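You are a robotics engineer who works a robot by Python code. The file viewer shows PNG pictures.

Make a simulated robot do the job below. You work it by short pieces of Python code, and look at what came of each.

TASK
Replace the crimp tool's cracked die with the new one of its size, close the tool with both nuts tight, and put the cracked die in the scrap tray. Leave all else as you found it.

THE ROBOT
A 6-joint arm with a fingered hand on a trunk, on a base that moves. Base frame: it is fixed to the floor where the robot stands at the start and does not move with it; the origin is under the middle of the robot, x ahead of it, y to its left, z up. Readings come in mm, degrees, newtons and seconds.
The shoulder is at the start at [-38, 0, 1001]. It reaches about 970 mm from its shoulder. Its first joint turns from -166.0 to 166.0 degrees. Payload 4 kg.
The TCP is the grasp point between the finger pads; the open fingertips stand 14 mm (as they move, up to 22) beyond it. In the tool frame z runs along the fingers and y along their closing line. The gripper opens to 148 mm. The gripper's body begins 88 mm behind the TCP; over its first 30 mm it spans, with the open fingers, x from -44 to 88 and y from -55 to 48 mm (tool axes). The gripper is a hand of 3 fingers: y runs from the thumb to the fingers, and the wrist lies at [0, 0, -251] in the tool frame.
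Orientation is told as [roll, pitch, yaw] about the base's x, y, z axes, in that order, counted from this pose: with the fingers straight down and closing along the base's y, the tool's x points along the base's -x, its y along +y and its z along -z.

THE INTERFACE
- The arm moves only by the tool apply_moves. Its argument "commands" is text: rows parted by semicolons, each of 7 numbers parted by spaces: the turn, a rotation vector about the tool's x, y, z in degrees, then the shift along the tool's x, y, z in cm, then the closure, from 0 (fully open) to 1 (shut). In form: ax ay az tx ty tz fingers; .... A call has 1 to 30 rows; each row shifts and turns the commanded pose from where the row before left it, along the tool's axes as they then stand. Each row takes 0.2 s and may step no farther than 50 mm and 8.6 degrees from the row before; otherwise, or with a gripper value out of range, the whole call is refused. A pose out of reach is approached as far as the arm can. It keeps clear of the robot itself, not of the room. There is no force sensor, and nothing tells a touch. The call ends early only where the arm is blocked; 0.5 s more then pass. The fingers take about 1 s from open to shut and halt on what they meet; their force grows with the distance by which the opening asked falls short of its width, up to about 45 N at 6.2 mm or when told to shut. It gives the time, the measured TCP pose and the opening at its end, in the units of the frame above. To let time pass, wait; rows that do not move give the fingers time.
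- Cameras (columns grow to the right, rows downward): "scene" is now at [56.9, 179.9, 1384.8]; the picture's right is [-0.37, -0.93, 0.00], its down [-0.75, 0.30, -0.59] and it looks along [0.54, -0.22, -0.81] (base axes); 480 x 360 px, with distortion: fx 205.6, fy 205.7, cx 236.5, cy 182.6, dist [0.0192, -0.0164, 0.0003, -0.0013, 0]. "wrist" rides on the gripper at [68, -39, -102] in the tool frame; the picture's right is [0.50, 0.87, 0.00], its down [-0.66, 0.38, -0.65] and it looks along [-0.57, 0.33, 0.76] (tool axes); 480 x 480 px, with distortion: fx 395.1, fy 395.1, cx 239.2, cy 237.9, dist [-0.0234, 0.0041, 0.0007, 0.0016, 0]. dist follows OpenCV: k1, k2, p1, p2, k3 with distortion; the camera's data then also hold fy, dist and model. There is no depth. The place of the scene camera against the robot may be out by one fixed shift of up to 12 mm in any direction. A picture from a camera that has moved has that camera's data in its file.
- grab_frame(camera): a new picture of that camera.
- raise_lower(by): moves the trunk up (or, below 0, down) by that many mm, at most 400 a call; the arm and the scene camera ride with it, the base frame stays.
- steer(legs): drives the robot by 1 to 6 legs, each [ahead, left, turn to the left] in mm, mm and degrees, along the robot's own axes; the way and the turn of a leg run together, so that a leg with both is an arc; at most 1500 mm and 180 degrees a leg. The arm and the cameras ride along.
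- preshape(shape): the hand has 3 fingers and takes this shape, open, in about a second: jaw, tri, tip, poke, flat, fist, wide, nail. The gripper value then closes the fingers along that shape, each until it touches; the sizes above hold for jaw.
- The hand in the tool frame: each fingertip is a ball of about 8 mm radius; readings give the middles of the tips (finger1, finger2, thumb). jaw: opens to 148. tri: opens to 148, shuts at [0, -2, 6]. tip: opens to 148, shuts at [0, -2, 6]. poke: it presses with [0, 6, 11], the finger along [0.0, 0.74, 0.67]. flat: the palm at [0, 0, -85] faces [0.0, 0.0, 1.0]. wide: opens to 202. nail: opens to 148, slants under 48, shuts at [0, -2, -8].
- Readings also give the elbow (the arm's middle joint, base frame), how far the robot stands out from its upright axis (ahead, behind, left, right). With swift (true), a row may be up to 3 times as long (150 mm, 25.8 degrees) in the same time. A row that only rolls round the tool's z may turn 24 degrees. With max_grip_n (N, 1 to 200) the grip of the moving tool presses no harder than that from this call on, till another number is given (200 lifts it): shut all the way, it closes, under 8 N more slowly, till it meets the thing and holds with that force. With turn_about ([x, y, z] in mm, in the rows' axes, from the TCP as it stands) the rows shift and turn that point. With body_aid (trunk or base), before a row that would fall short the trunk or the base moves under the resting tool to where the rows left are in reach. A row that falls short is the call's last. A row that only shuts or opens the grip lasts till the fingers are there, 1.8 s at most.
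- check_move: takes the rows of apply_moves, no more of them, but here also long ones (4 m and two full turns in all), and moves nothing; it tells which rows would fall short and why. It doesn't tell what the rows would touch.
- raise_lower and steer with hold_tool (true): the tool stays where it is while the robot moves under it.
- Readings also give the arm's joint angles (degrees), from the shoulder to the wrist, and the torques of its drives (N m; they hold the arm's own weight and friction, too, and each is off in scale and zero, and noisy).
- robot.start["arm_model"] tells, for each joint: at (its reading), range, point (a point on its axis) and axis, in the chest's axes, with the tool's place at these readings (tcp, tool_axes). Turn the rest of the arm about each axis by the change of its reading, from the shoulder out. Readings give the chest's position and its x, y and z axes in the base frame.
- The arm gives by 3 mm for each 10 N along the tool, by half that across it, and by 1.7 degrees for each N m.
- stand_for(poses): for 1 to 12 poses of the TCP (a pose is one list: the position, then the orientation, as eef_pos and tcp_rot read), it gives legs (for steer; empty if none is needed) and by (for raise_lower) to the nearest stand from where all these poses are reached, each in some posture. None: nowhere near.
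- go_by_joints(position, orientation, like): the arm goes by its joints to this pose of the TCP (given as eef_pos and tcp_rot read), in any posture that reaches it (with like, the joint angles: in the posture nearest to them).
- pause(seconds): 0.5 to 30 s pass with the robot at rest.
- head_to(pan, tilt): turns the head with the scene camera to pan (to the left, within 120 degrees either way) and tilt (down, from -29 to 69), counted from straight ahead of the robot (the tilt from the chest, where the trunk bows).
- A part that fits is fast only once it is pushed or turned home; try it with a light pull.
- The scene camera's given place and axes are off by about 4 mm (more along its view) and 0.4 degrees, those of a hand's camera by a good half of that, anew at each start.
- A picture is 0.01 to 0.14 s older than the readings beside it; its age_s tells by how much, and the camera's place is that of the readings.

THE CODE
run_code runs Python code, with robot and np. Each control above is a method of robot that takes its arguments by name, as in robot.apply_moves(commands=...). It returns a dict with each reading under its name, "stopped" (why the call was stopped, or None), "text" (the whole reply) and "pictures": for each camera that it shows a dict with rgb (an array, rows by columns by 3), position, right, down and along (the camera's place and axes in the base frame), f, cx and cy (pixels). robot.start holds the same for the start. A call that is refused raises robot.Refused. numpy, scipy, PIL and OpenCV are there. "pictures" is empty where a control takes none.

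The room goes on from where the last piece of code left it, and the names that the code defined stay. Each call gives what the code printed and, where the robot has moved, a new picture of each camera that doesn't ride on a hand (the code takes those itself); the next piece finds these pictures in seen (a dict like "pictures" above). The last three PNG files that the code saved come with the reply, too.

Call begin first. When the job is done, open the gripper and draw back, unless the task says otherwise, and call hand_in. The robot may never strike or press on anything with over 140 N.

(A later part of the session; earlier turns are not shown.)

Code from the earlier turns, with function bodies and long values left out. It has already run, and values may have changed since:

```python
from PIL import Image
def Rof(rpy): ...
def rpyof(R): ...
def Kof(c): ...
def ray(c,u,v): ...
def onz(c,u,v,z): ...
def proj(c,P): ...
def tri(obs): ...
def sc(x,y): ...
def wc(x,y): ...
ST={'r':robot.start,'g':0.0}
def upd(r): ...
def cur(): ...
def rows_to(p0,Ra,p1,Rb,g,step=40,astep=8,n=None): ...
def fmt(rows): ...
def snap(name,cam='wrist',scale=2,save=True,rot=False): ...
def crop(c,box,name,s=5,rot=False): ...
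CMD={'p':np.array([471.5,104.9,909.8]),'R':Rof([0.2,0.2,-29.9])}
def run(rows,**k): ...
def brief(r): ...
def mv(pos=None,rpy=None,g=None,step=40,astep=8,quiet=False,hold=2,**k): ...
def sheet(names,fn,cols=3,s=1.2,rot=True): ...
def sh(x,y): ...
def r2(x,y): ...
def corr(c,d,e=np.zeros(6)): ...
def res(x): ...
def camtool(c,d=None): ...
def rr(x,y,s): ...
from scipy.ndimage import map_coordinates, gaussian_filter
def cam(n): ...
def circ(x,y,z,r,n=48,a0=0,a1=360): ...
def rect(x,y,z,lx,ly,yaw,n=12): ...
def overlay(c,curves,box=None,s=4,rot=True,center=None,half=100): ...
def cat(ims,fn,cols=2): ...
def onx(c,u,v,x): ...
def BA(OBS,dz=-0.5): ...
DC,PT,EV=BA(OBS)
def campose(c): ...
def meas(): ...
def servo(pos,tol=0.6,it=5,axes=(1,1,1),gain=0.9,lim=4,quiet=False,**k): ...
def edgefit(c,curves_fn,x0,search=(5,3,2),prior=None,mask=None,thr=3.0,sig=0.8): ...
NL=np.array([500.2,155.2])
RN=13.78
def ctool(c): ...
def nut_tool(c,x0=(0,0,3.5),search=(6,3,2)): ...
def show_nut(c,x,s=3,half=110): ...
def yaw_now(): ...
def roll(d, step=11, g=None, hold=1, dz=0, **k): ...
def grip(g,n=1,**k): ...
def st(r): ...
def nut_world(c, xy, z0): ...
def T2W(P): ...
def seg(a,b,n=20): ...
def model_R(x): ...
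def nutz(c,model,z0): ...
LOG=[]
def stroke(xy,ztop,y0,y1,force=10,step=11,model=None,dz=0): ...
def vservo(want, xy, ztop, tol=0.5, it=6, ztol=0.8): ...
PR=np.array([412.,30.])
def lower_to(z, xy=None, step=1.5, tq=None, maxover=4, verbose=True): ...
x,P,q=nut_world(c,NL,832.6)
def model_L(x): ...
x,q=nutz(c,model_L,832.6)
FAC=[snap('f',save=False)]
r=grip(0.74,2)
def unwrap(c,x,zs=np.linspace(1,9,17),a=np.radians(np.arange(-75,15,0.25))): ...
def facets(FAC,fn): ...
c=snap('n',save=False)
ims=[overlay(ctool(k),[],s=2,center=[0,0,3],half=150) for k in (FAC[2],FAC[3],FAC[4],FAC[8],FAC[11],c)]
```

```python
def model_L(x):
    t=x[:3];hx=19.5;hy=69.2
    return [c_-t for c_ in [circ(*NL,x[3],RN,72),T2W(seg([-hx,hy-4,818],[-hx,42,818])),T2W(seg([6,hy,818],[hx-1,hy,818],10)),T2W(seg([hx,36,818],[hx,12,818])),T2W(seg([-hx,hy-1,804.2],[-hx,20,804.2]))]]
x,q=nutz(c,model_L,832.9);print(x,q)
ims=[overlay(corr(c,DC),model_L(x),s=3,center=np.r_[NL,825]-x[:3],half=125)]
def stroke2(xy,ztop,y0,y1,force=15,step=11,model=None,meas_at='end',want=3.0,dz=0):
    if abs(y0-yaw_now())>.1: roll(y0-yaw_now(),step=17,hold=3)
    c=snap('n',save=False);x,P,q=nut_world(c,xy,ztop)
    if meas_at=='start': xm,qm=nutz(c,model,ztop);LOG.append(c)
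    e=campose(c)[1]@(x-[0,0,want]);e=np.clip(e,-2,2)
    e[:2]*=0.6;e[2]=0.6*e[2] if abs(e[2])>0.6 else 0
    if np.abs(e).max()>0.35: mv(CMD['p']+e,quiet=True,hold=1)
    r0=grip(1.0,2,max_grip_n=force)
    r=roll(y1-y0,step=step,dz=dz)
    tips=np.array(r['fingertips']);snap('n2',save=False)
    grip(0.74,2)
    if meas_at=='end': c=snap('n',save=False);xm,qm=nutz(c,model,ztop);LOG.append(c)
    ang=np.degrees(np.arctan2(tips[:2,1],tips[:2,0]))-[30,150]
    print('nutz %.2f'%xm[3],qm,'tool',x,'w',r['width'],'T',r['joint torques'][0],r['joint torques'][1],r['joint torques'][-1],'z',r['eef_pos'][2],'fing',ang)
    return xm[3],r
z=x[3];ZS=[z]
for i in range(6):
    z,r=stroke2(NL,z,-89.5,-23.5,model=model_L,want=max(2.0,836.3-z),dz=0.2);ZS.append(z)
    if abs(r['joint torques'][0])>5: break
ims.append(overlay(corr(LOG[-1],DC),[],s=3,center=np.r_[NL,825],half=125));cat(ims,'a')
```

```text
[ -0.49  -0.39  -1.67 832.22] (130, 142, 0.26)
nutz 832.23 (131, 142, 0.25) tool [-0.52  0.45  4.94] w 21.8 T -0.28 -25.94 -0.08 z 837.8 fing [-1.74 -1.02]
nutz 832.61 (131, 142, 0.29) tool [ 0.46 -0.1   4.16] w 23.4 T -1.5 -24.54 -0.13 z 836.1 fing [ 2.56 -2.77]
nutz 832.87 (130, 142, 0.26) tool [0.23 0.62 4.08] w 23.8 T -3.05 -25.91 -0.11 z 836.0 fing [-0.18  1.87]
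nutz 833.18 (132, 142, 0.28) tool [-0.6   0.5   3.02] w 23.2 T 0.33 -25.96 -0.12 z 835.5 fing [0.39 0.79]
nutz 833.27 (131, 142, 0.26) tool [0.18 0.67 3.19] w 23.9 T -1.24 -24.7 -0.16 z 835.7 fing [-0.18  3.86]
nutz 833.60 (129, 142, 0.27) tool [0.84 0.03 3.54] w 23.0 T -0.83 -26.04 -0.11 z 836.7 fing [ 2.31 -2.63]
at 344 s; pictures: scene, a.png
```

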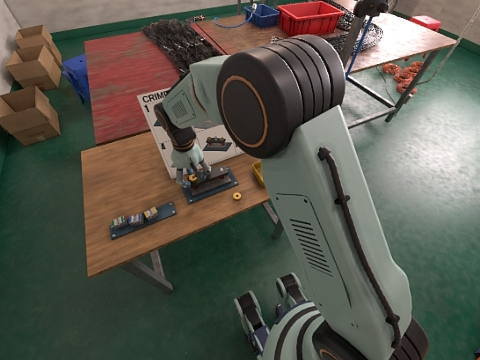

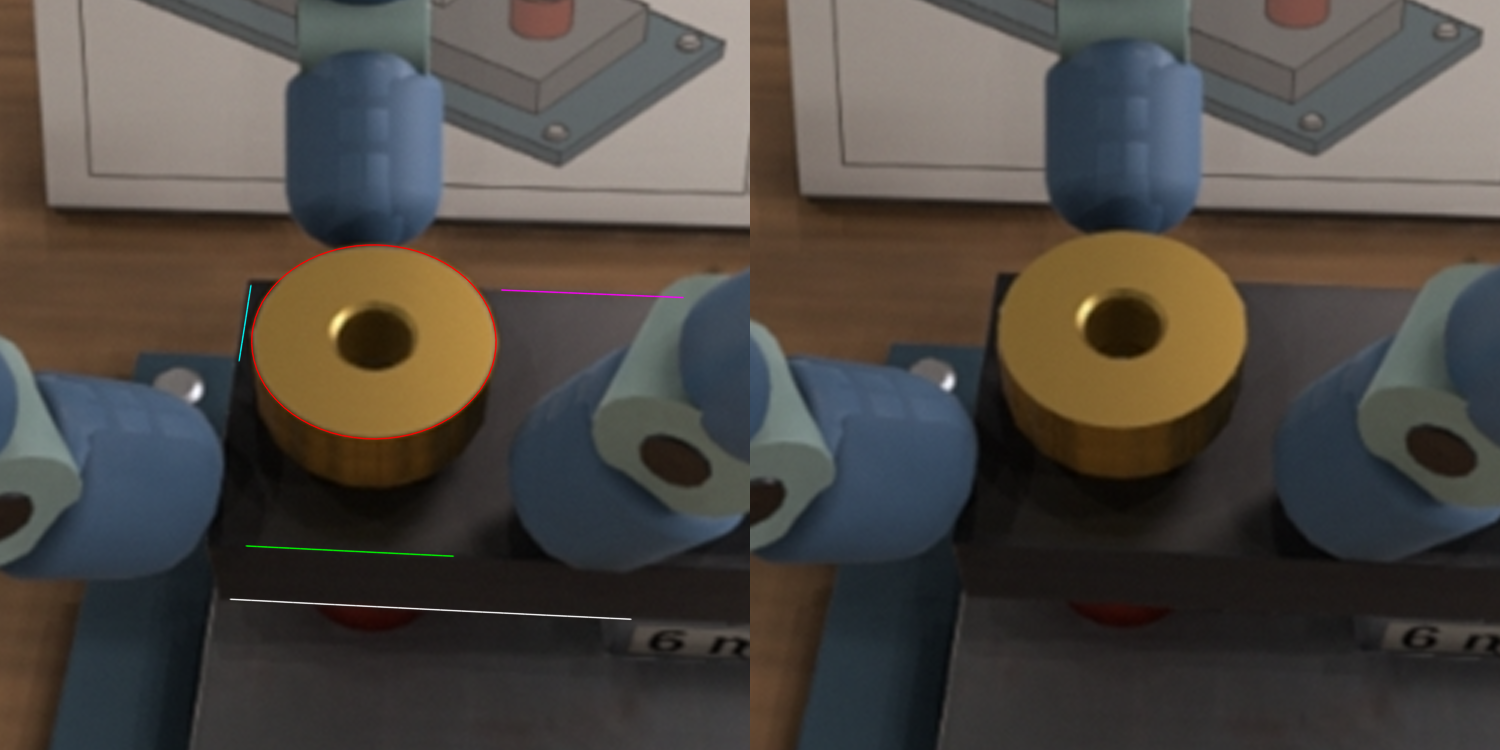

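```python
for i in range(16):
    z,r=stroke2(NL,z,-89.5,-23.5,model=model_L,want=max(2.0,836.3-z),dz=0.2);ZS.append(z)
    if abs(r['joint torques'][0])>5 or ZS[-1]-ZS[-3]<0.15: break
cat([overlay(corr(c,DC),[],s=3,center=np.r_[NL,825],half=125) for c in LOG[-2:]],'a')
```

```text
nutz 833.80 (130, 142, 0.27) tool [-0.78 -0.61  3.29] w 24.1 T -1.09 -25.71 -0.16 z 836.3 fing [-3.83  1.01]
nutz 834.03 (131, 142, 0.26) tool [-0.17  0.52  3.09] w 23.4 T -3.1 -25.46 -0.11 z 835.3 fing [-1.66  1.8 ]
nutz 834.23 (130, 142, 0.27) tool [-0.08  0.26  2.91] w 23.7 T -0.61 -24.51 -0.09 z 836.0 fing [1.43 2.63]
nutz 834.49 (134, 142, 0.28) tool [-0.81 -0.3   2.04] w 24.3 T -0.75 -24.8 -0.07 z 835.9 fing [ 3.6  -0.56]
nutz 834.70 (134, 142, 0.28) tool [0.73 0.4  1.4 ] w 23.2 T -0.95 -26.76 -0.08 z 837.3 fing [-0.61 -1.59]
nutz 834.92 (134, 142, 0.26) tool [0.61 0.09 2.1 ] w 23.6 T -1.04 -25.49 -0.01 z 836.3 fing [ 3.69 -1.37]
nutz 835.24 (135, 142, 0.26) tool [-0.6  -0.1   1.37] w 21.4 T 0.62 -25.91 -0.09 z 835.4 fing [-1.59 -0.42]
nutz 835.52 (134, 142, 0.27) tool [1.04 0.35 1.34] w 25.3 T -1.15 -25.66 -0.07 z 837.6 fing [-4.23  1.49]
nutz 835.66 (132, 142, 0.25) tool [-0.84 -0.81  1.81] w 23.5 T 0.55 -24.95 -0.08 z 837.4 fing [ 2.01 -3.34]
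nutz 835.82 (133, 142, 0.25) tool [-0.05 -0.33  1.71] w 25.3 T 0.46 -25.32 -0.08 z 835.8 fing [-0.68  0.49]
nutz 836.14 (137, 142, 0.27) tool [-0.74 -0.03  1.64] w 24.9 T -0.56 -24.6 -0.13 z 837.0 fing [ 0.6  -0.15]
nutz 836.54 (134, 142, 0.25) tool [0.14 0.64 0.72] w 25.9 T 1.15 -25.87 -0.13 z 837.0 fing [-2.6  -2.52]
nutz 836.66 (134, 142, 0.26) tool [ 0.09 -0.29  1.16] w 25.1 T 1.7 -27.69 -0.08 z 837.5 fing [ 0.59 -1.55]
nutz 836.80 (134, 142, 0.26) tool [ 0.09 -0.06  1.51] w 25.3 T -0.05 -25.62 -0.11 z 837.7 fing [-0.71 -0.86]
nutz 837.64 (134, 142, 0.27) tool [1.21 0.49 1.97] w 24.6 T 0.05 -25.18 -0.09 z 837.8 fing [-0.68 -1.42]
nutz 837.63 (136, 142, 0.28) tool [-0.92  1.04  1.76] w 23.0 T -0.51 -25.73 -0.02 z 838.3 fing [-1.36  0.14]
at 444 s; pictures: scene, a.png
```

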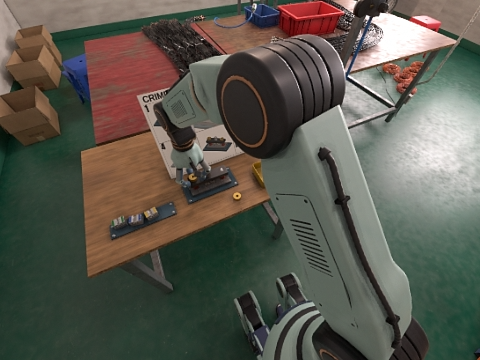

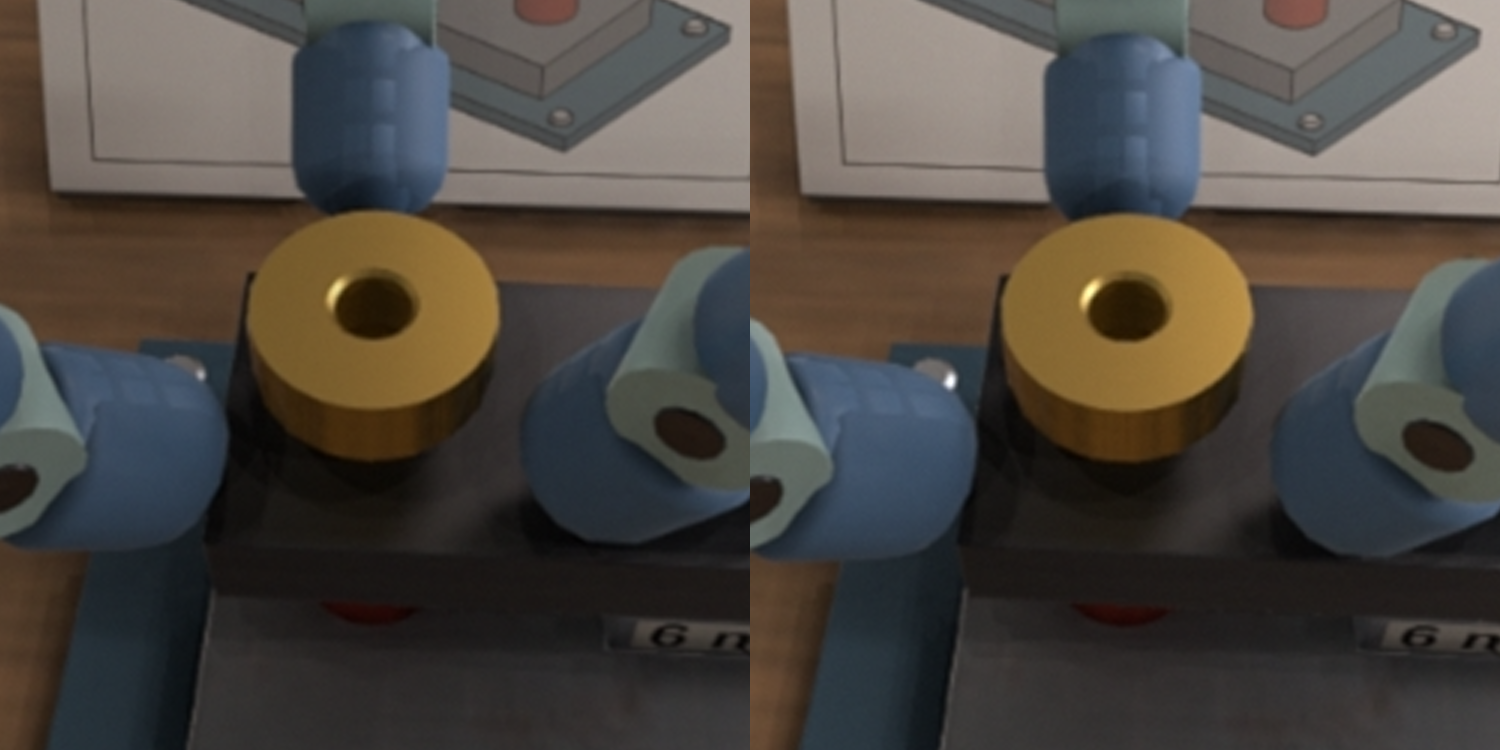

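```python
r=roll(-56.5-yaw_now(),step=17,hold=3)
vservo([0,0,2.3],NL,837.2)
r=grip(1.0,2,max_grip_n=8);st(r)
c=snap('n',save=False);print(nut_tool(c,(0,0,2)))
for i in range(4):
    r=mv(CMD['p']+[0,0,1.5],quiet=True);st(r)
    c=snap('n',save=False);x,q=nut_tool(c,(0,0,2));print(x,q)
    if r['joint torques'][1]<-30: break
cat([show_nut(c,x,s=4,half=130)],'a',1)
```

```text
vs [ 0.53 -0.66  2.14] (72, 72, 0.02) cmd [503.45 154.23 842.  ]
  vs [ 0.54 -0.66  2.11] (72, 72, 0.03) cmd [502.77 154.28 842.13]
  vs [-0.3  -0.08  2.12] (72, 72, 0.02) cmd [502.1  154.35 842.29]
yaw -56.2 cmd -56.5 [500.4, 155.5, 838.3] w 25.4 T [-1.01, -25.71, 0.59, -8.1, 0.43, -0.04, -0.1] tips [ 17.    9.9   4.5 -17.2   9.5   6.4   0.4 -19.8   5.7]
(array([-0.21,  0.51,  2.23]), (72, 72, 0.19))
yaw -56.2 cmd -56.5 [502.2, 154.9, 839.1] w 25.4 T [-1.3, -25.26, 0.71, -8.95, 0.37, 0.04, -0.11] tips [ 17.    9.9   4.5 -17.2   9.5   6.4   0.4 -19.8   5.7]
[-0.37  0.66  2.49] (72, 72, 0.25)
yaw -56.2 cmd -56.5 [500.8, 154.0, 841.0] w 25.4 T [-1.03, -24.96, 0.6, -8.3, 0.3, 0.18, -0.12] tips [ 17.    9.9   4.5 -17.2   9.5   6.4   0.4 -19.8   5.7]
[-0.35  0.67  2.47] (72, 72, 0.25)
yaw -56.2 cmd -56.5 [501.1, 154.5, 843.3] w 25.4 T [-1.16, -25.45, 0.37, -8.95, 0.3, 0.12, -0.06] tips [ 17.    9.9   4.5 -17.2   9.5   6.4   0.4 -19.8   5.7]
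[-0.34  0.66  2.45] (72, 72, 0.25)
yaw -56.2 cmd -56.5 [500.5, 156.3, 845.1] w 25.4 T [-1.18, -24.64, 0.96, -8.49, 0.25, 0.11, -0.1] tips [ 17.    9.9   4.5 -17.2   9.5   6.4   0.4 -19.8   5.7]
[-0.35  0.66  2.45] (72, 72, 0.24)
at 452 s; pictures: scene, a.png
```

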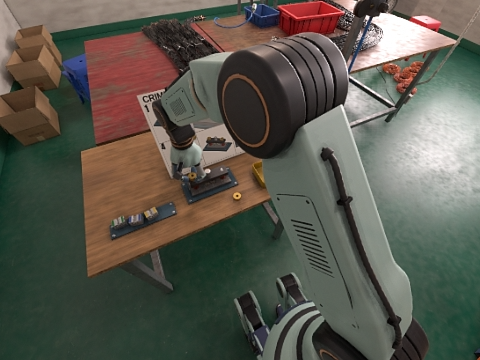

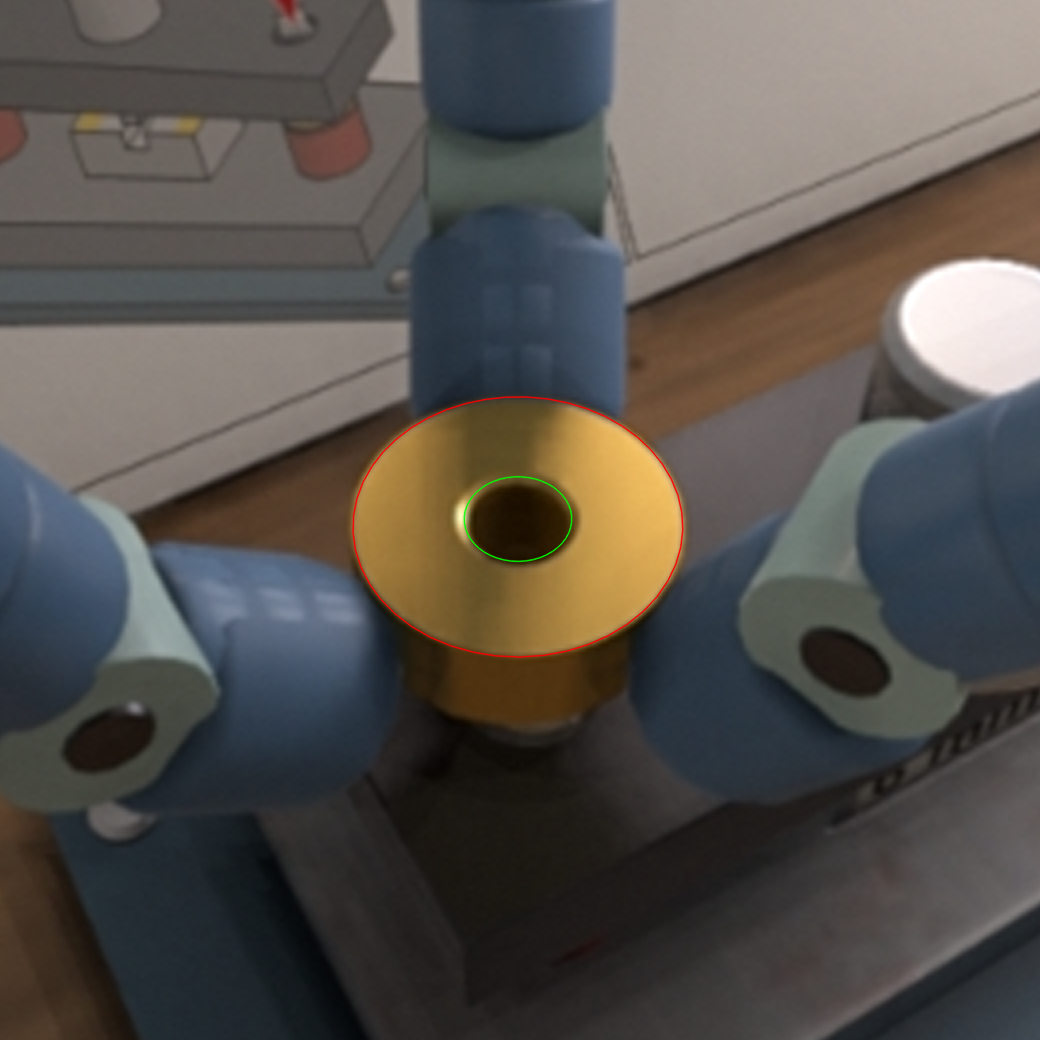

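```python
def anchor(n=1):
    m=meas();CMD['p']=m.copy()
r=mv(CMD['p']+[0,0,10],step=4)
r=mv(CMD['p']+[0,0,20],step=10)
anchor()
PL=np.array([408.,130.])
r=mv([*PL,875],[0,0,-30],step=25)
r=mv([*PL,792],step=20)
m=lower_to(775.4,maxover=2.5)
c=snap('n',save=False);x,q=nut_tool(c,(0,0,2));print(x,q)
r=mv(CMD['p']+[0,0,0.8],quiet=True)
r=grip(0.72,2)
r=mv(CMD['p']+[0,0,25],step=6)
c=snap('n',save=False);x,P,q=nut_world(c,PL,773);print(x,P,q);NUT2=P.copy()
ims=[show_nut(c,x,s=3,half=130)]
r=mv([*PL,880],step=30,g=0.3)
r=mv([495,103.4,880],step=30,hold=3)
c=snap('p0',rot=True,scale=3)
cat(ims,'a',1)
```

```text
t 452.6 pos [500.6, 155.3, 853.2] rot [0.0, 0.1, -56.2] w 24.5 err [-1.5   0.95 -5.09] [0.08 0.06 0.3 ] J [-16.9, 26.5, 0.0, 88.4, -3.9, 54.4, -14.8] 
t 453.6 pos [500.9, 155.5, 874.3] rot [0.0, 0.1, -56.2] w 24.5 err [-1.2   1.15 -3.99] [0.08 0.06 0.3 ] J [-17.0, 25.1, 0.0, 87.2, -3.8, 57.0, -14.9] 
t 455.0 pos [410.1, 127.9, 874.7] rot [0.0, 0.1, -29.7] w 24.4 err [ 2.1 -2.1 -0.3] [0.05 0.09 0.3 ] J [-17.2, 12.6, 0.0, 108.7, -4.4, 48.0, -40.5] 
t 456.4 pos [409.1, 129.5, 791.1] rot [-0.1, 0.2, -29.8] w 23.9 err [ 1.1 -0.5 -0.9] [0.01 0.22 0.2 ] J [-16.8, 21.2, 0.0, 111.8, -5.4, 36.5, -39.3] 
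  z 791.2 cmd 792.0 [408.42 129.83] -22.07 -6.65
  z 785.7 cmd 786.0 [408.5  129.33] -22.25 -6.34
  z 780.1 cmd 780.0 [408.56 130.12] -22.25 -6.65
  z 776.7 cmd 777.2 [408.49 130.37] -22.0 -7.22
  z 775.2 cmd 776.3 [407.35 129.05] -22.07 -6.7
[ 0.45 -0.11  1.81] (72, 72, 0.01)
t 463.0 pos [406.8, 130.2, 802.2] rot [-0.1, 0.2, -29.8] w 41.2 err [-1.2   0.2   0.14] [0.01 0.22 0.2 ] J [-16.8, 19.8, 0.0, 111.9, -5.2, 37.8, -39.5] 
[-0.53 -0.58 30.61] [406.99 129.44 771.8 ] (72, 72, 0.05)
t 464.1 pos [409.2, 128.8, 881.2] rot [0.1, 0.0, -29.7] w 101.3 err [ 1.2 -1.2  1.2] [ 0.09 -0.05  0.3 ] J [-17.3, 12.0, 0.0, 108.4, -4.4, 48.8, -40.3] 
t 465.6 pos [495.6, 101.6, 880.7] rot [0.0, 0.1, -29.7] w 101.3 err [ 0.6 -1.8  0.7] [0.05 0.09 0.3 ] J [-11.5, 21.8, 0.0, 91.4, -2.6, 55.7, -47.4]
at 466 s; pictures: scene, p0.png, a.png
```

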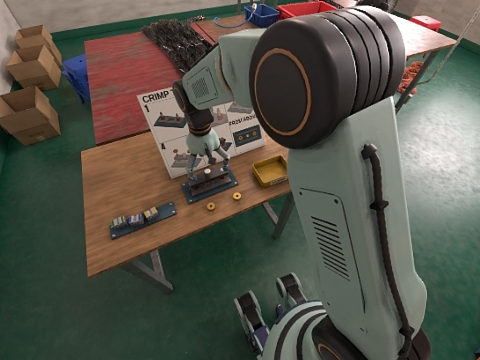

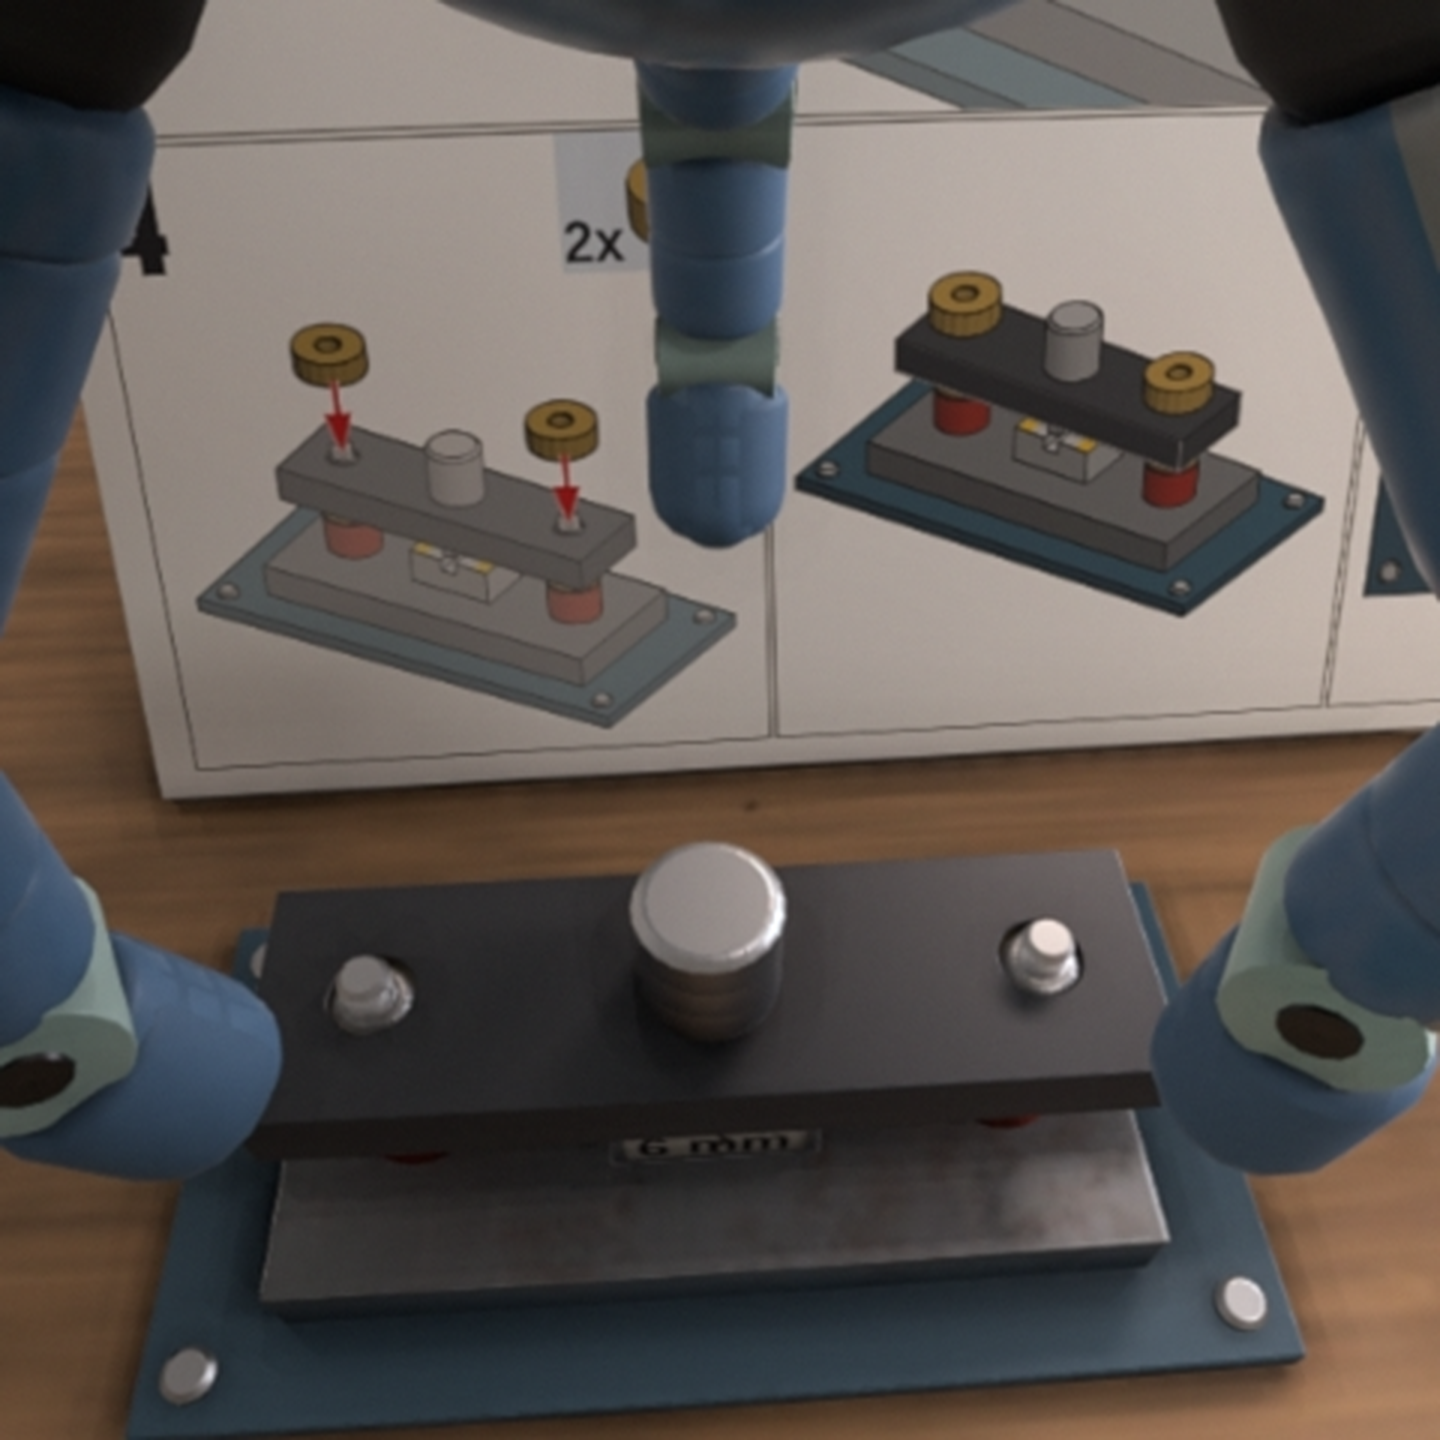

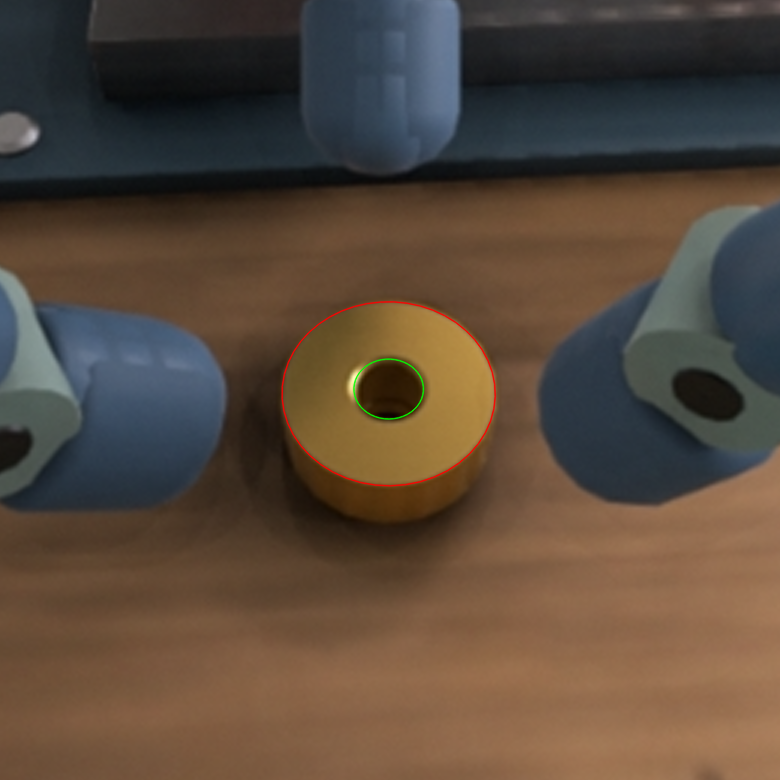

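```python
def model_knob(x,r=10.9):
    return [circ(x[0],x[1],x[2],r,40,-120,60)]
ims=[]
r=mv([503.4,103.35,865],[0,0,-26.5],g=0.77,hold=3)
r=mv([503.4,103.35,848],step=6,hold=3)
servo([503.4,103.35,848],it=3)
r=mv(CMD['p']-[0,0,11],step=3,hold=3)
servo([503.4,103.35,836.8],it=3,tol=0.7)
c=snap('k0',save=False)
def plate_curves():
    hx=19.5;hy=69.2
    return [np.array(circ(0,0,839.3,9,48)),seg([-hx,-hy,818],[-hx,hy,818],60),seg([hx,-hy,818],[hx,hy,818],60),seg([-hx,-hy,804.2],[-hx,hy,804.2],60),seg([-hx,-hy,818],[hx,-hy,818]),seg([-hx,hy,818],[hx,hy,818])]
cat([overlay(corr(c,DC),[T2W(k) for k in plate_curves()],s=3)],'a',1)
```

```text
t 466.9 pos [502.8, 103.3, 865.3] rot [0.1, 0.0, -26.4] w 44.9 err [-0.6  -0.05  0.3 ] [ 0.09 -0.04  0.1 ] J [-11.4, 23.9, 0.0, 90.3, -2.6, 54.7, -51.0] 
t 468.4 pos [503.3, 101.4, 848.8] rot [0.1, 0.0, -26.4] w 34.1 err [-0.1  -1.95  0.8 ] [ 0.09 -0.04  0.1 ] J [-11.2, 25.3, 0.0, 91.2, -2.7, 52.4, -51.0] 
servo 1 meas [503.46 103.17 847.66] cmd [503.97 105.12 847.38]
t 470.6 pos [504.2, 103.8, 834.7] rot [0.0, 0.0, -26.4] w 34.1 err [ 0.23 -1.32 -1.68] [-0.  -0.   0.1] J [-11.5, 26.6, 0.0, 91.3, -2.8, 51.1, -50.6] 
servo 1 meas [504.06 104.02 836.58] cmd [503.13 104.58 837.69]
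at 471 s; pictures: scene, a.png
```

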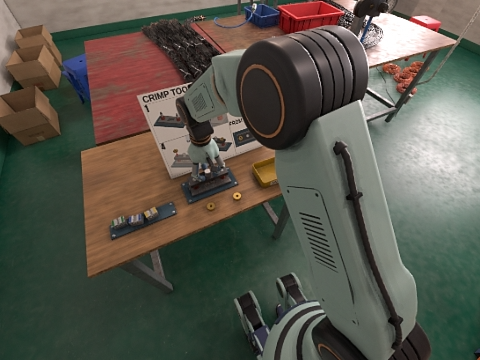

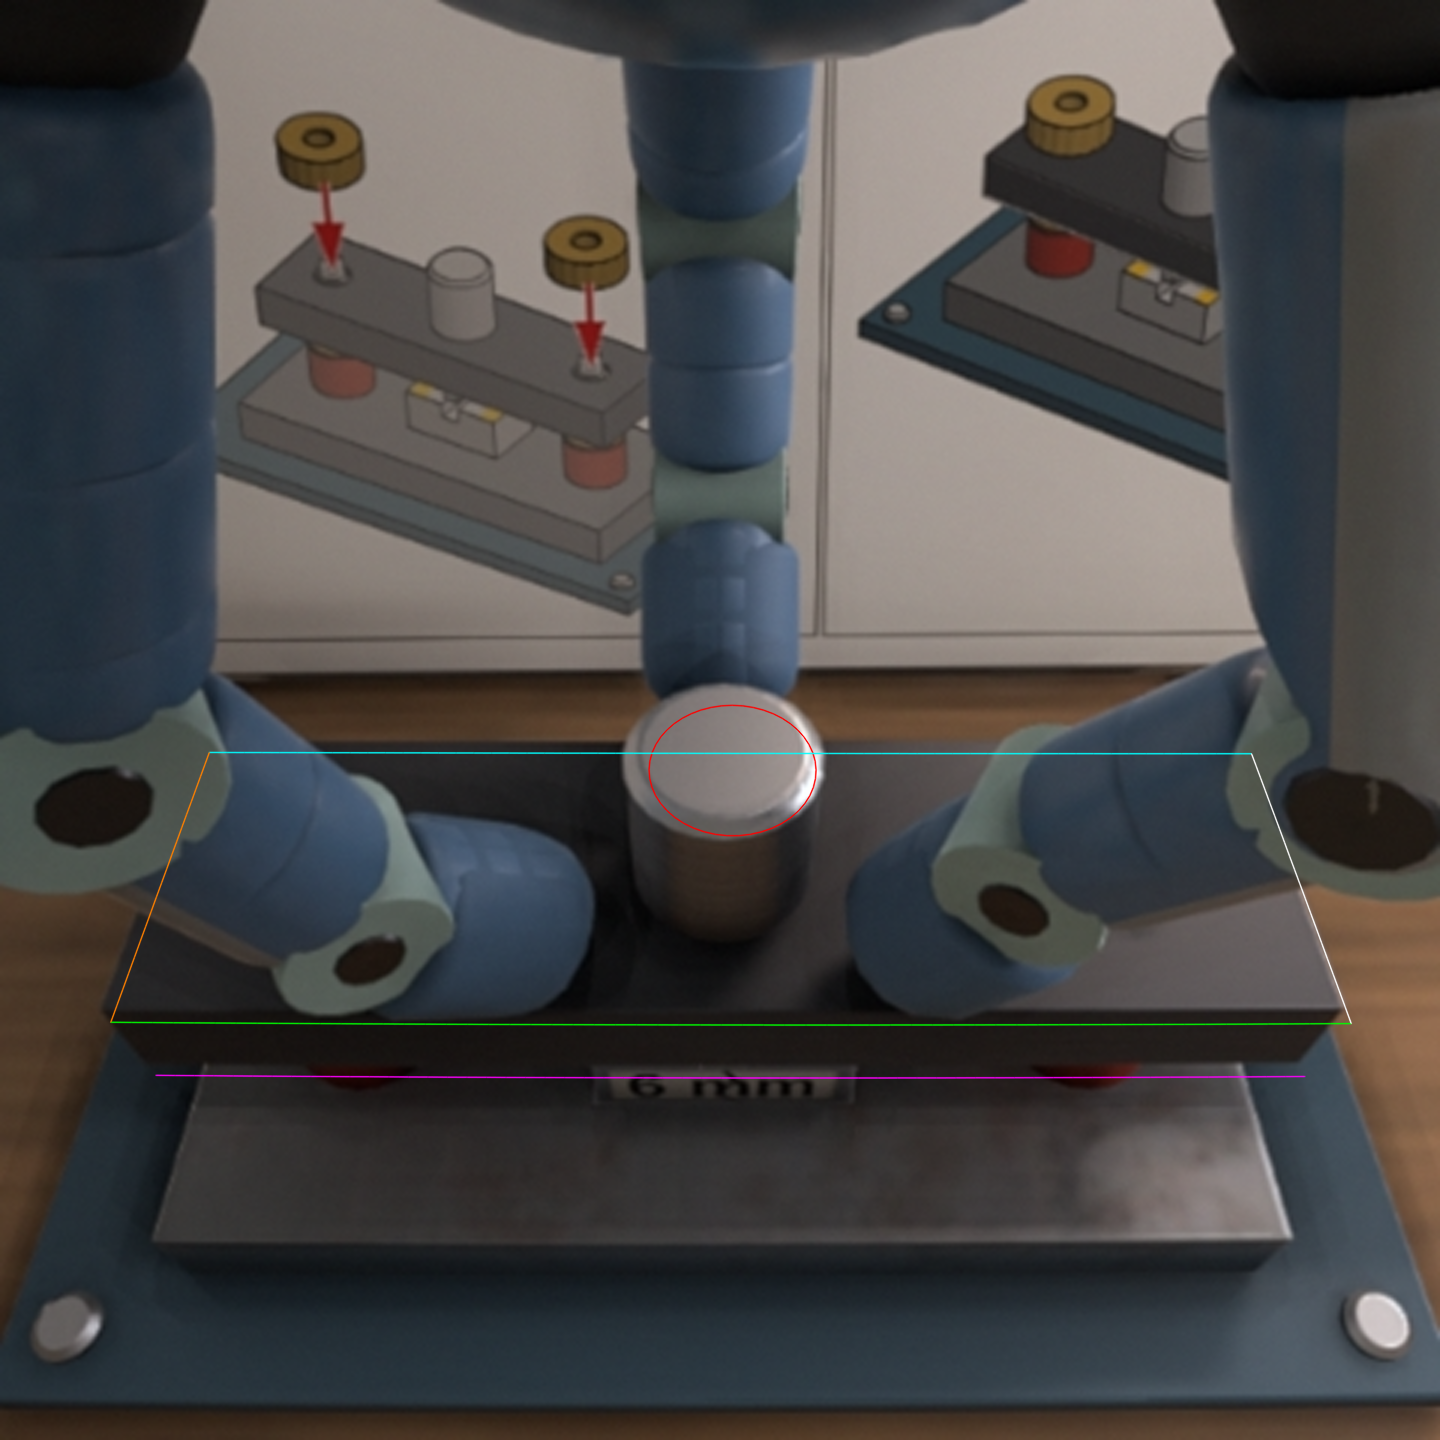

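```python
r=grip(1.0,2,max_grip_n=18);st(r)
ims=[overlay(ctool(snap('k1',save=False)),[],s=2,box=(0,0,480,330))]
for i in range(10):
    r=mv(CMD['p']+[0,0,2 if i<4 else 4],quiet=True,step=2);st(r)
    if i in (3,6): ims.append(overlay(ctool(snap('k2',save=False)),[],s=2,box=(0,0,480,330)))
    if r['joint torques'][1]<-36: break
ims.append(overlay(ctool(snap('k2',save=False)),[],s=2,box=(0,0,480,330)))
cat(ims,'a')
```

```text
yaw -26.3 cmd -26.5 [504.0, 103.7, 836.1] w 17.1 T [-0.73, -25.05, 0.4, -8.56, 0.24, 0.15, -0.05] tips [ 13.    7.9   5.6 -14.4   9.1   6.3   0.5 -15.1   6.3]
yaw -26.4 cmd -26.5 [504.4, 103.9, 835.0] w 16.2 T [-0.2, -29.79, 0.4, -12.28, 0.06, -0.36, -0.05] tips [ 12.9   7.6   5.  -13.8   7.9   5.3   0.5 -15.1   6.3]
yaw -26.3 cmd -26.5 [503.8, 101.8, 838.9] w 16.2 T [-0.85, -29.76, 0.81, -11.92, 0.3, -0.21, -0.08] tips [ 12.9   7.6   5.  -13.8   7.9   5.3   0.5 -15.1   6.3]
yaw -26.3 cmd -26.5 [504.7, 104.6, 840.9] w 16.2 T [-0.53, -29.3, 0.55, -11.49, 0.27, -0.11, -0.04] tips [ 12.9   7.6   5.  -13.8   7.9   5.3   0.5 -15.1   6.3]
yaw -26.3 cmd -26.5 [504.3, 104.0, 842.5] w 16.2 T [-1.37, -29.47, 0.69, -11.1, 0.47, 0.08, -0.06] tips [ 12.9   7.6   5.  -13.8   7.9   5.3   0.5 -15.1   6.3]
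yaw -26.3 cmd -26.5 [504.4, 103.2, 848.7] w 16.2 T [-1.22, -29.33, 0.45, -11.67, 0.36, 0.02, -0.11] tips [ 12.9   7.6   5.  -13.8   7.9   5.3   0.5 -15.1   6.3]
yaw -26.3 cmd -26.5 [504.1, 105.2, 852.7] w 16.2 T [-1.86, -29.15, 0.6, -12.1, 0.56, -0.12, -0.08] tips [ 12.9   7.6   5.  -13.8   7.9   5.3   0.5 -15.1   6.3]
yaw -26.3 cmd -26.5 [504.0, 104.7, 855.5] w 16.2 T [-1.28, -29.26, 0.53, -11.56, 0.52, -0.02, -0.05] tips [ 12.9   7.6   5.  -13.8   7.9   5.3   0.5 -15.1   6.3]
yaw -26.3 cmd -26.5 [503.1, 105.6, 860.8] w 16.2 T [-0.93, -28.37, 0.66, -10.82, 0.34, 0.24, -0.04] tips [ 12.1   8.4   4.3 -16.    7.6   5.9   0.5 -15.1   6.3]
yaw -26.3 cmd -26.5 [503.4, 103.9, 864.6] w 16.2 T [-1.08, -28.61, 0.43, -11.31, 0.27, 0.11, -0.05] tips [ 12.1   8.4   4.3 -14.2   7.    6.2   0.5 -15.1   6.3]
yaw -26.4 cmd -26.5 [504.3, 104.1, 870.0] w 16.2 T [-0.77, -28.64, 0.59, -11.56, 0.29, 0.11, -0.1] tips [ 13.4   7.3   4.8 -14.4   7.9   5.6   0.5 -15.1   6.3]
at 481 s; pictures: scene, a.png
```

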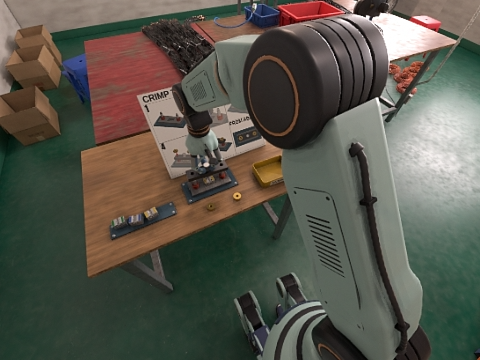

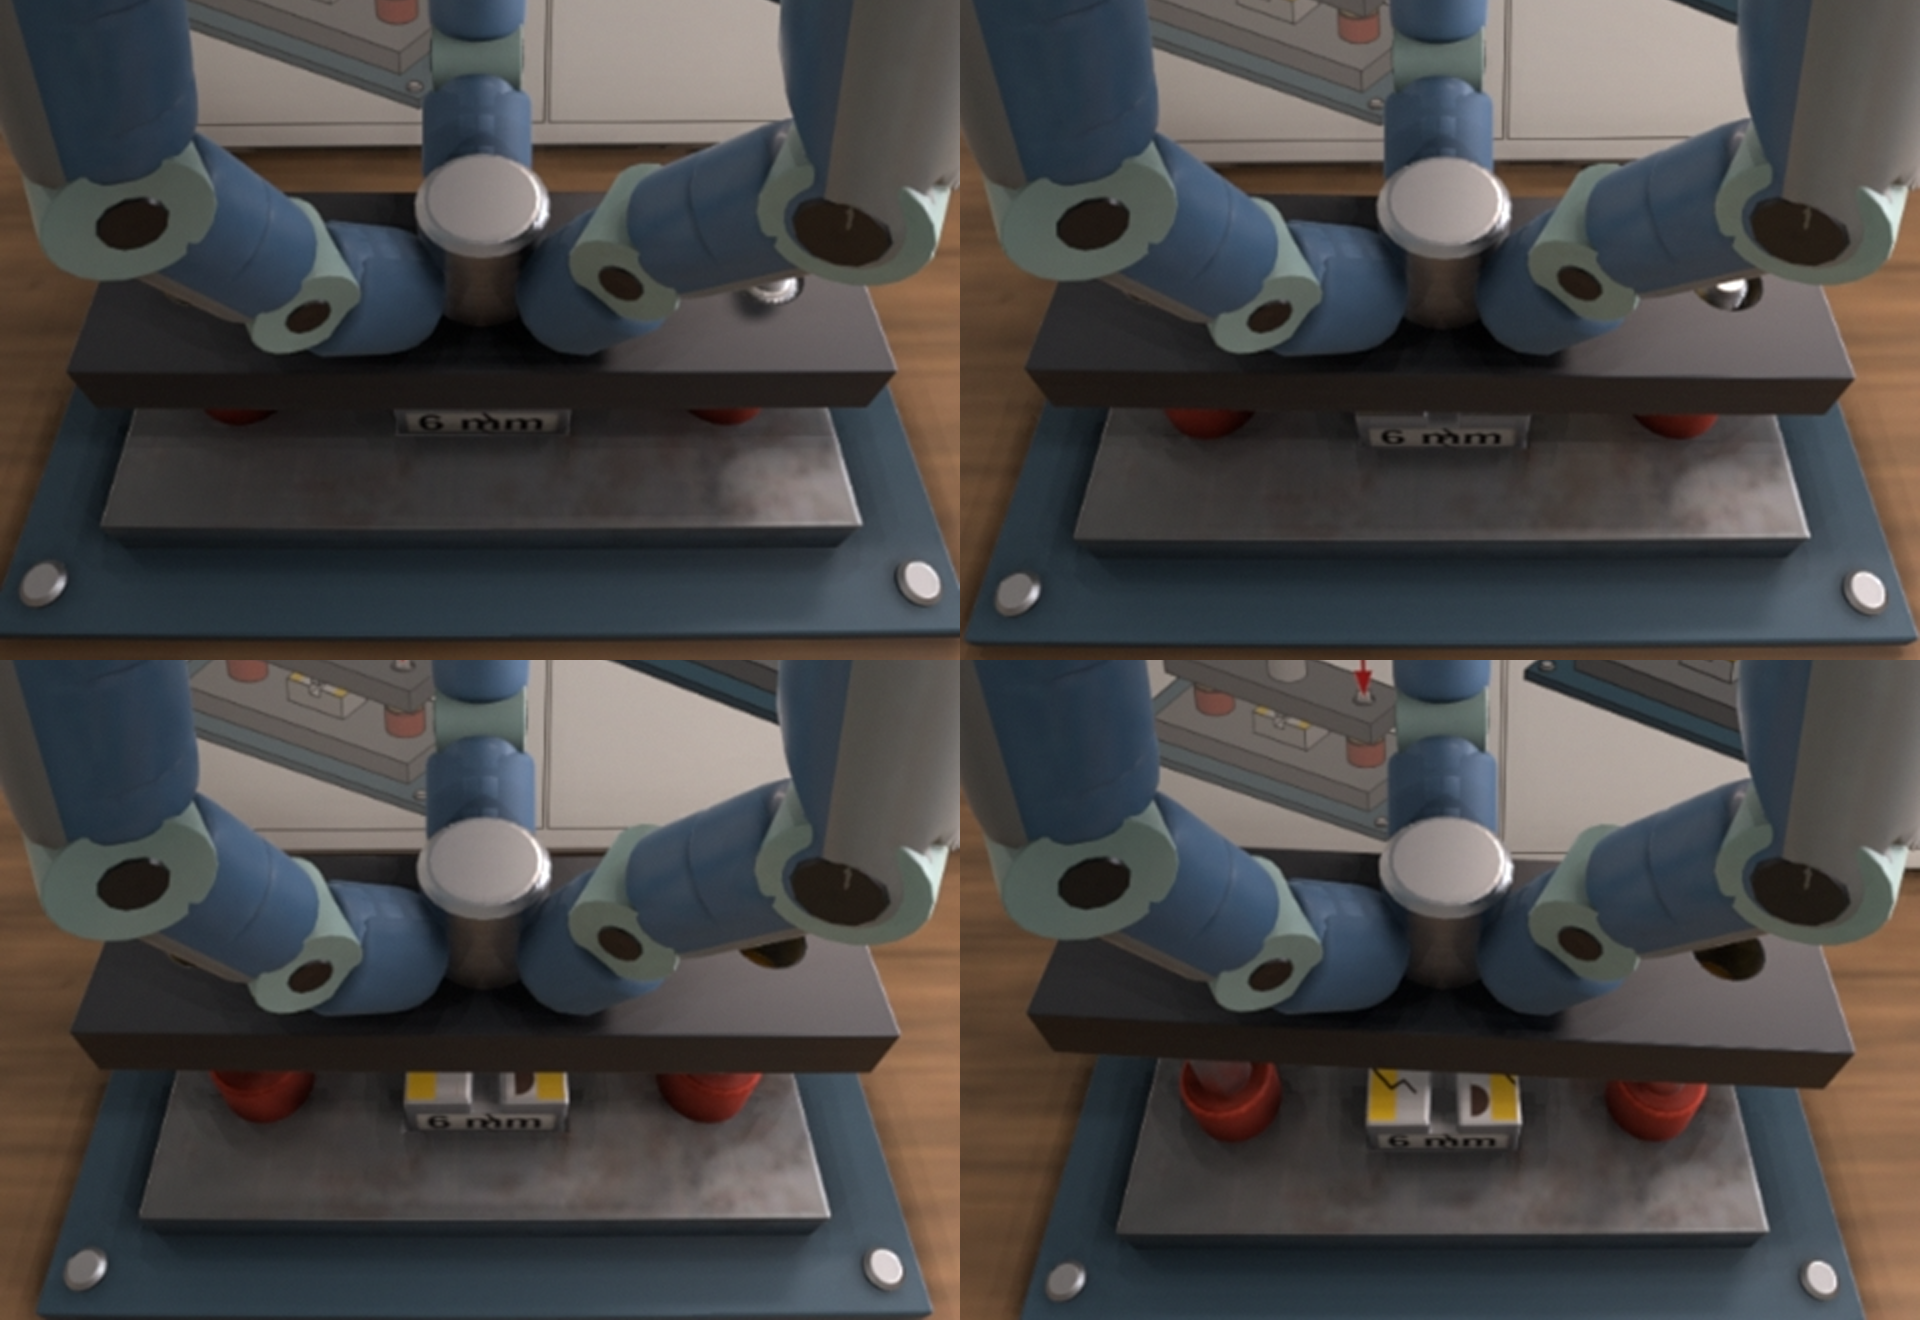

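```python
r=mv(CMD['p']+[0,0,25],step=5);anchor()
ims=[overlay(ctool(snap('k3',save=False)),[],s=2,box=(0,0,480,330))]
r=mv([520,360,895],step=14)
r=mv([570,360,850],step=10)
ims.append(overlay(ctool(snap('k4',save=False)),[],s=2,box=(0,0,480,330)));st(r)
cat(ims,'a')
```

```text
t 483.2 pos [503.8, 105.0, 893.9] rot [0.0, 0.1, -26.4] w 16.0 err [ 0.67  0.42 -0.79] [0.04 0.09 0.1 ] J [-11.7, 22.1, 0.0, 88.5, -2.6, 58.4, -50.8] 
t 487.9 pos [517.9, 360.2, 894.9] rot [0.0, 0.1, -26.4] w 16.5 err [-2.09  0.2  -0.1 ] [0.04 0.09 0.1 ] J [-34.7, 42.5, 0.0, 53.5, -6.6, 74.8, -27.7] 
t 490.2 pos [569.0, 360.8, 850.2] rot [0.0, 0.1, -26.4] w 16.5 err [-1.   0.8  0.2] [0.04 0.09 0.1 ] J [-32.0, 56.1, 0.0, 33.4, -6.0, 80.9, -31.2] 
yaw -26.4 cmd -26.5 [569.0, 360.8, 850.2] w 16.5 T [-3.41, -38.79, 0.15, -12.32, 0.34, 0.04, -0.04] tips [ 13.4   7.3   4.8 -14.    7.5   6.3   0.5 -15.1   6.3]
at 490 s; pictures: scene, a.png
```

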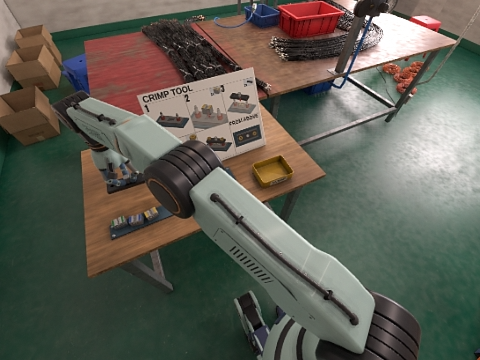

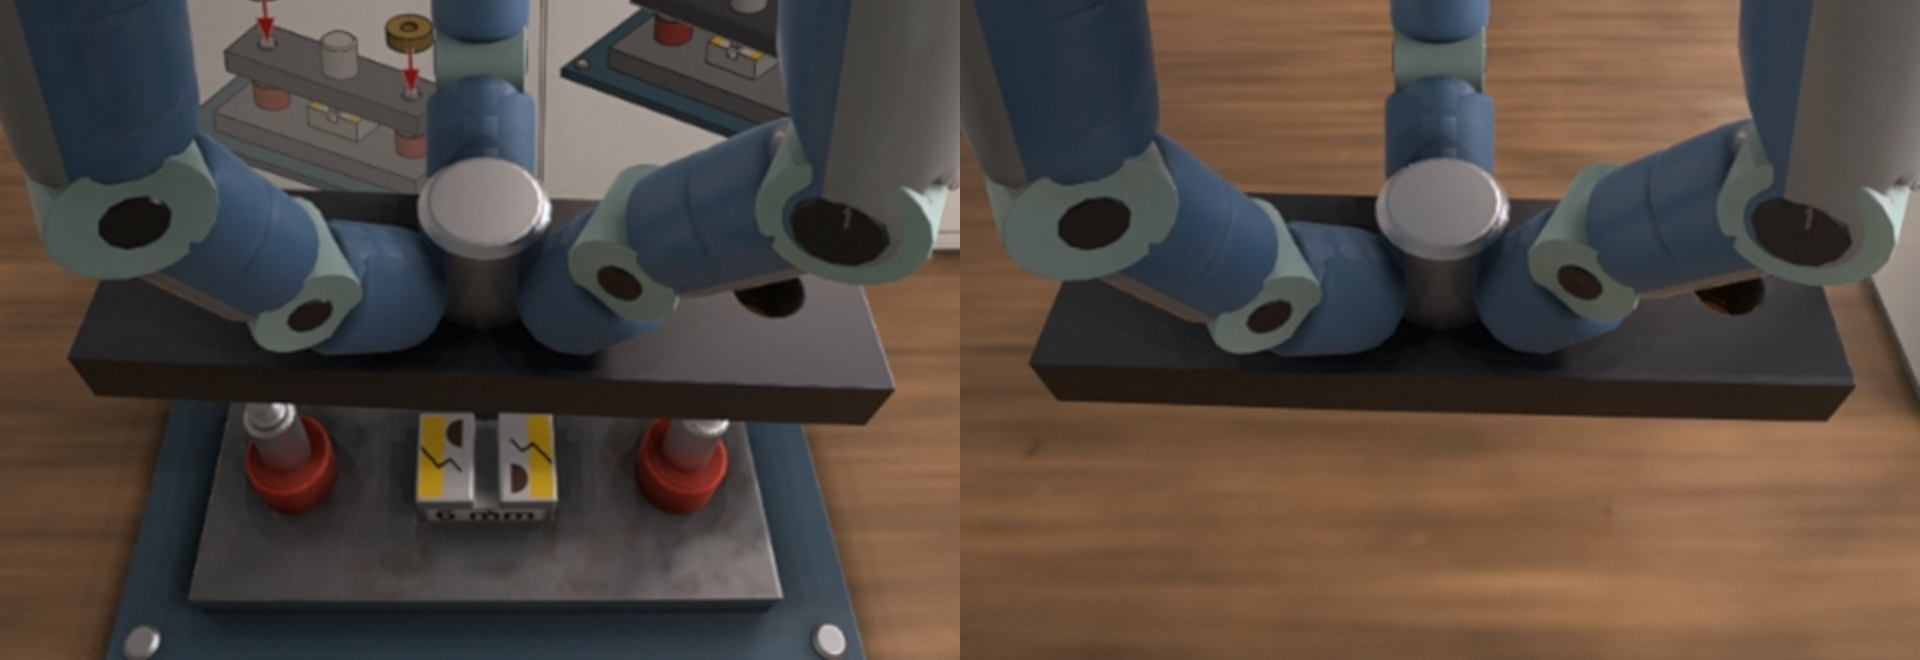

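```python
PP=np.array([545.,355.])
r=mv([*PP,835],step=8)
r=mv([*PP,812],step=5)
for i in range(16):
    r=mv(CMD['p']-[0,0,1.2],quiet=True);m=meas()
    print('cmd %.1f z %.1f'%(CMD['p'][2],m[2]),r['joint torques'][1],r['joint torques'][3])
    if i==1: t0=r['joint torques'][1]
    if i>1 and r['joint torques'][1]>t0+4.5: break
cat([overlay(ctool(snap('k5',save=False)),[],s=2,box=(0,0,480,330))],'a',1)
```

```text
t 491.9 pos [543.1, 353.2, 835.1] rot [0.0, 0.1, -26.4] w 16.5 err [-1.9 -1.8  0.1] [0.04 0.09 0.1 ] J [-32.6, 49.5, 0.0, 49.3, -6.3, 71.6, -29.6] 
t 493.8 pos [544.8, 354.5, 813.7] rot [0.0, 0.1, -26.4] w 16.5 err [-0.2 -0.5  1.7] [0.04 0.09 0.1 ] J [-32.3, 51.0, 0.0, 50.0, -6.4, 69.5, -29.6] 
cmd 810.8 z 813.3 -36.89 -12.16
cmd 809.6 z 810.8 -36.78 -12.23
cmd 808.4 z 809.9 -36.54 -12.5
cmd 807.2 z 809.6 -36.66 -12.32
cmd 806.0 z 807.6 -37.13 -11.94
cmd 804.8 z 805.9 -37.42 -11.95
cmd 803.6 z 805.7 -36.74 -12.19
cmd 802.4 z 804.4 -37.15 -12.16
cmd 801.2 z 802.4 -36.75 -12.3
cmd 800.0 z 802.1 -36.62 -11.49
cmd 798.8 z 801.9 -34.47 -11.07
cmd 797.6 z 801.3 -31.98 -10.34
at 507 s; pictures: scene, a.png
```

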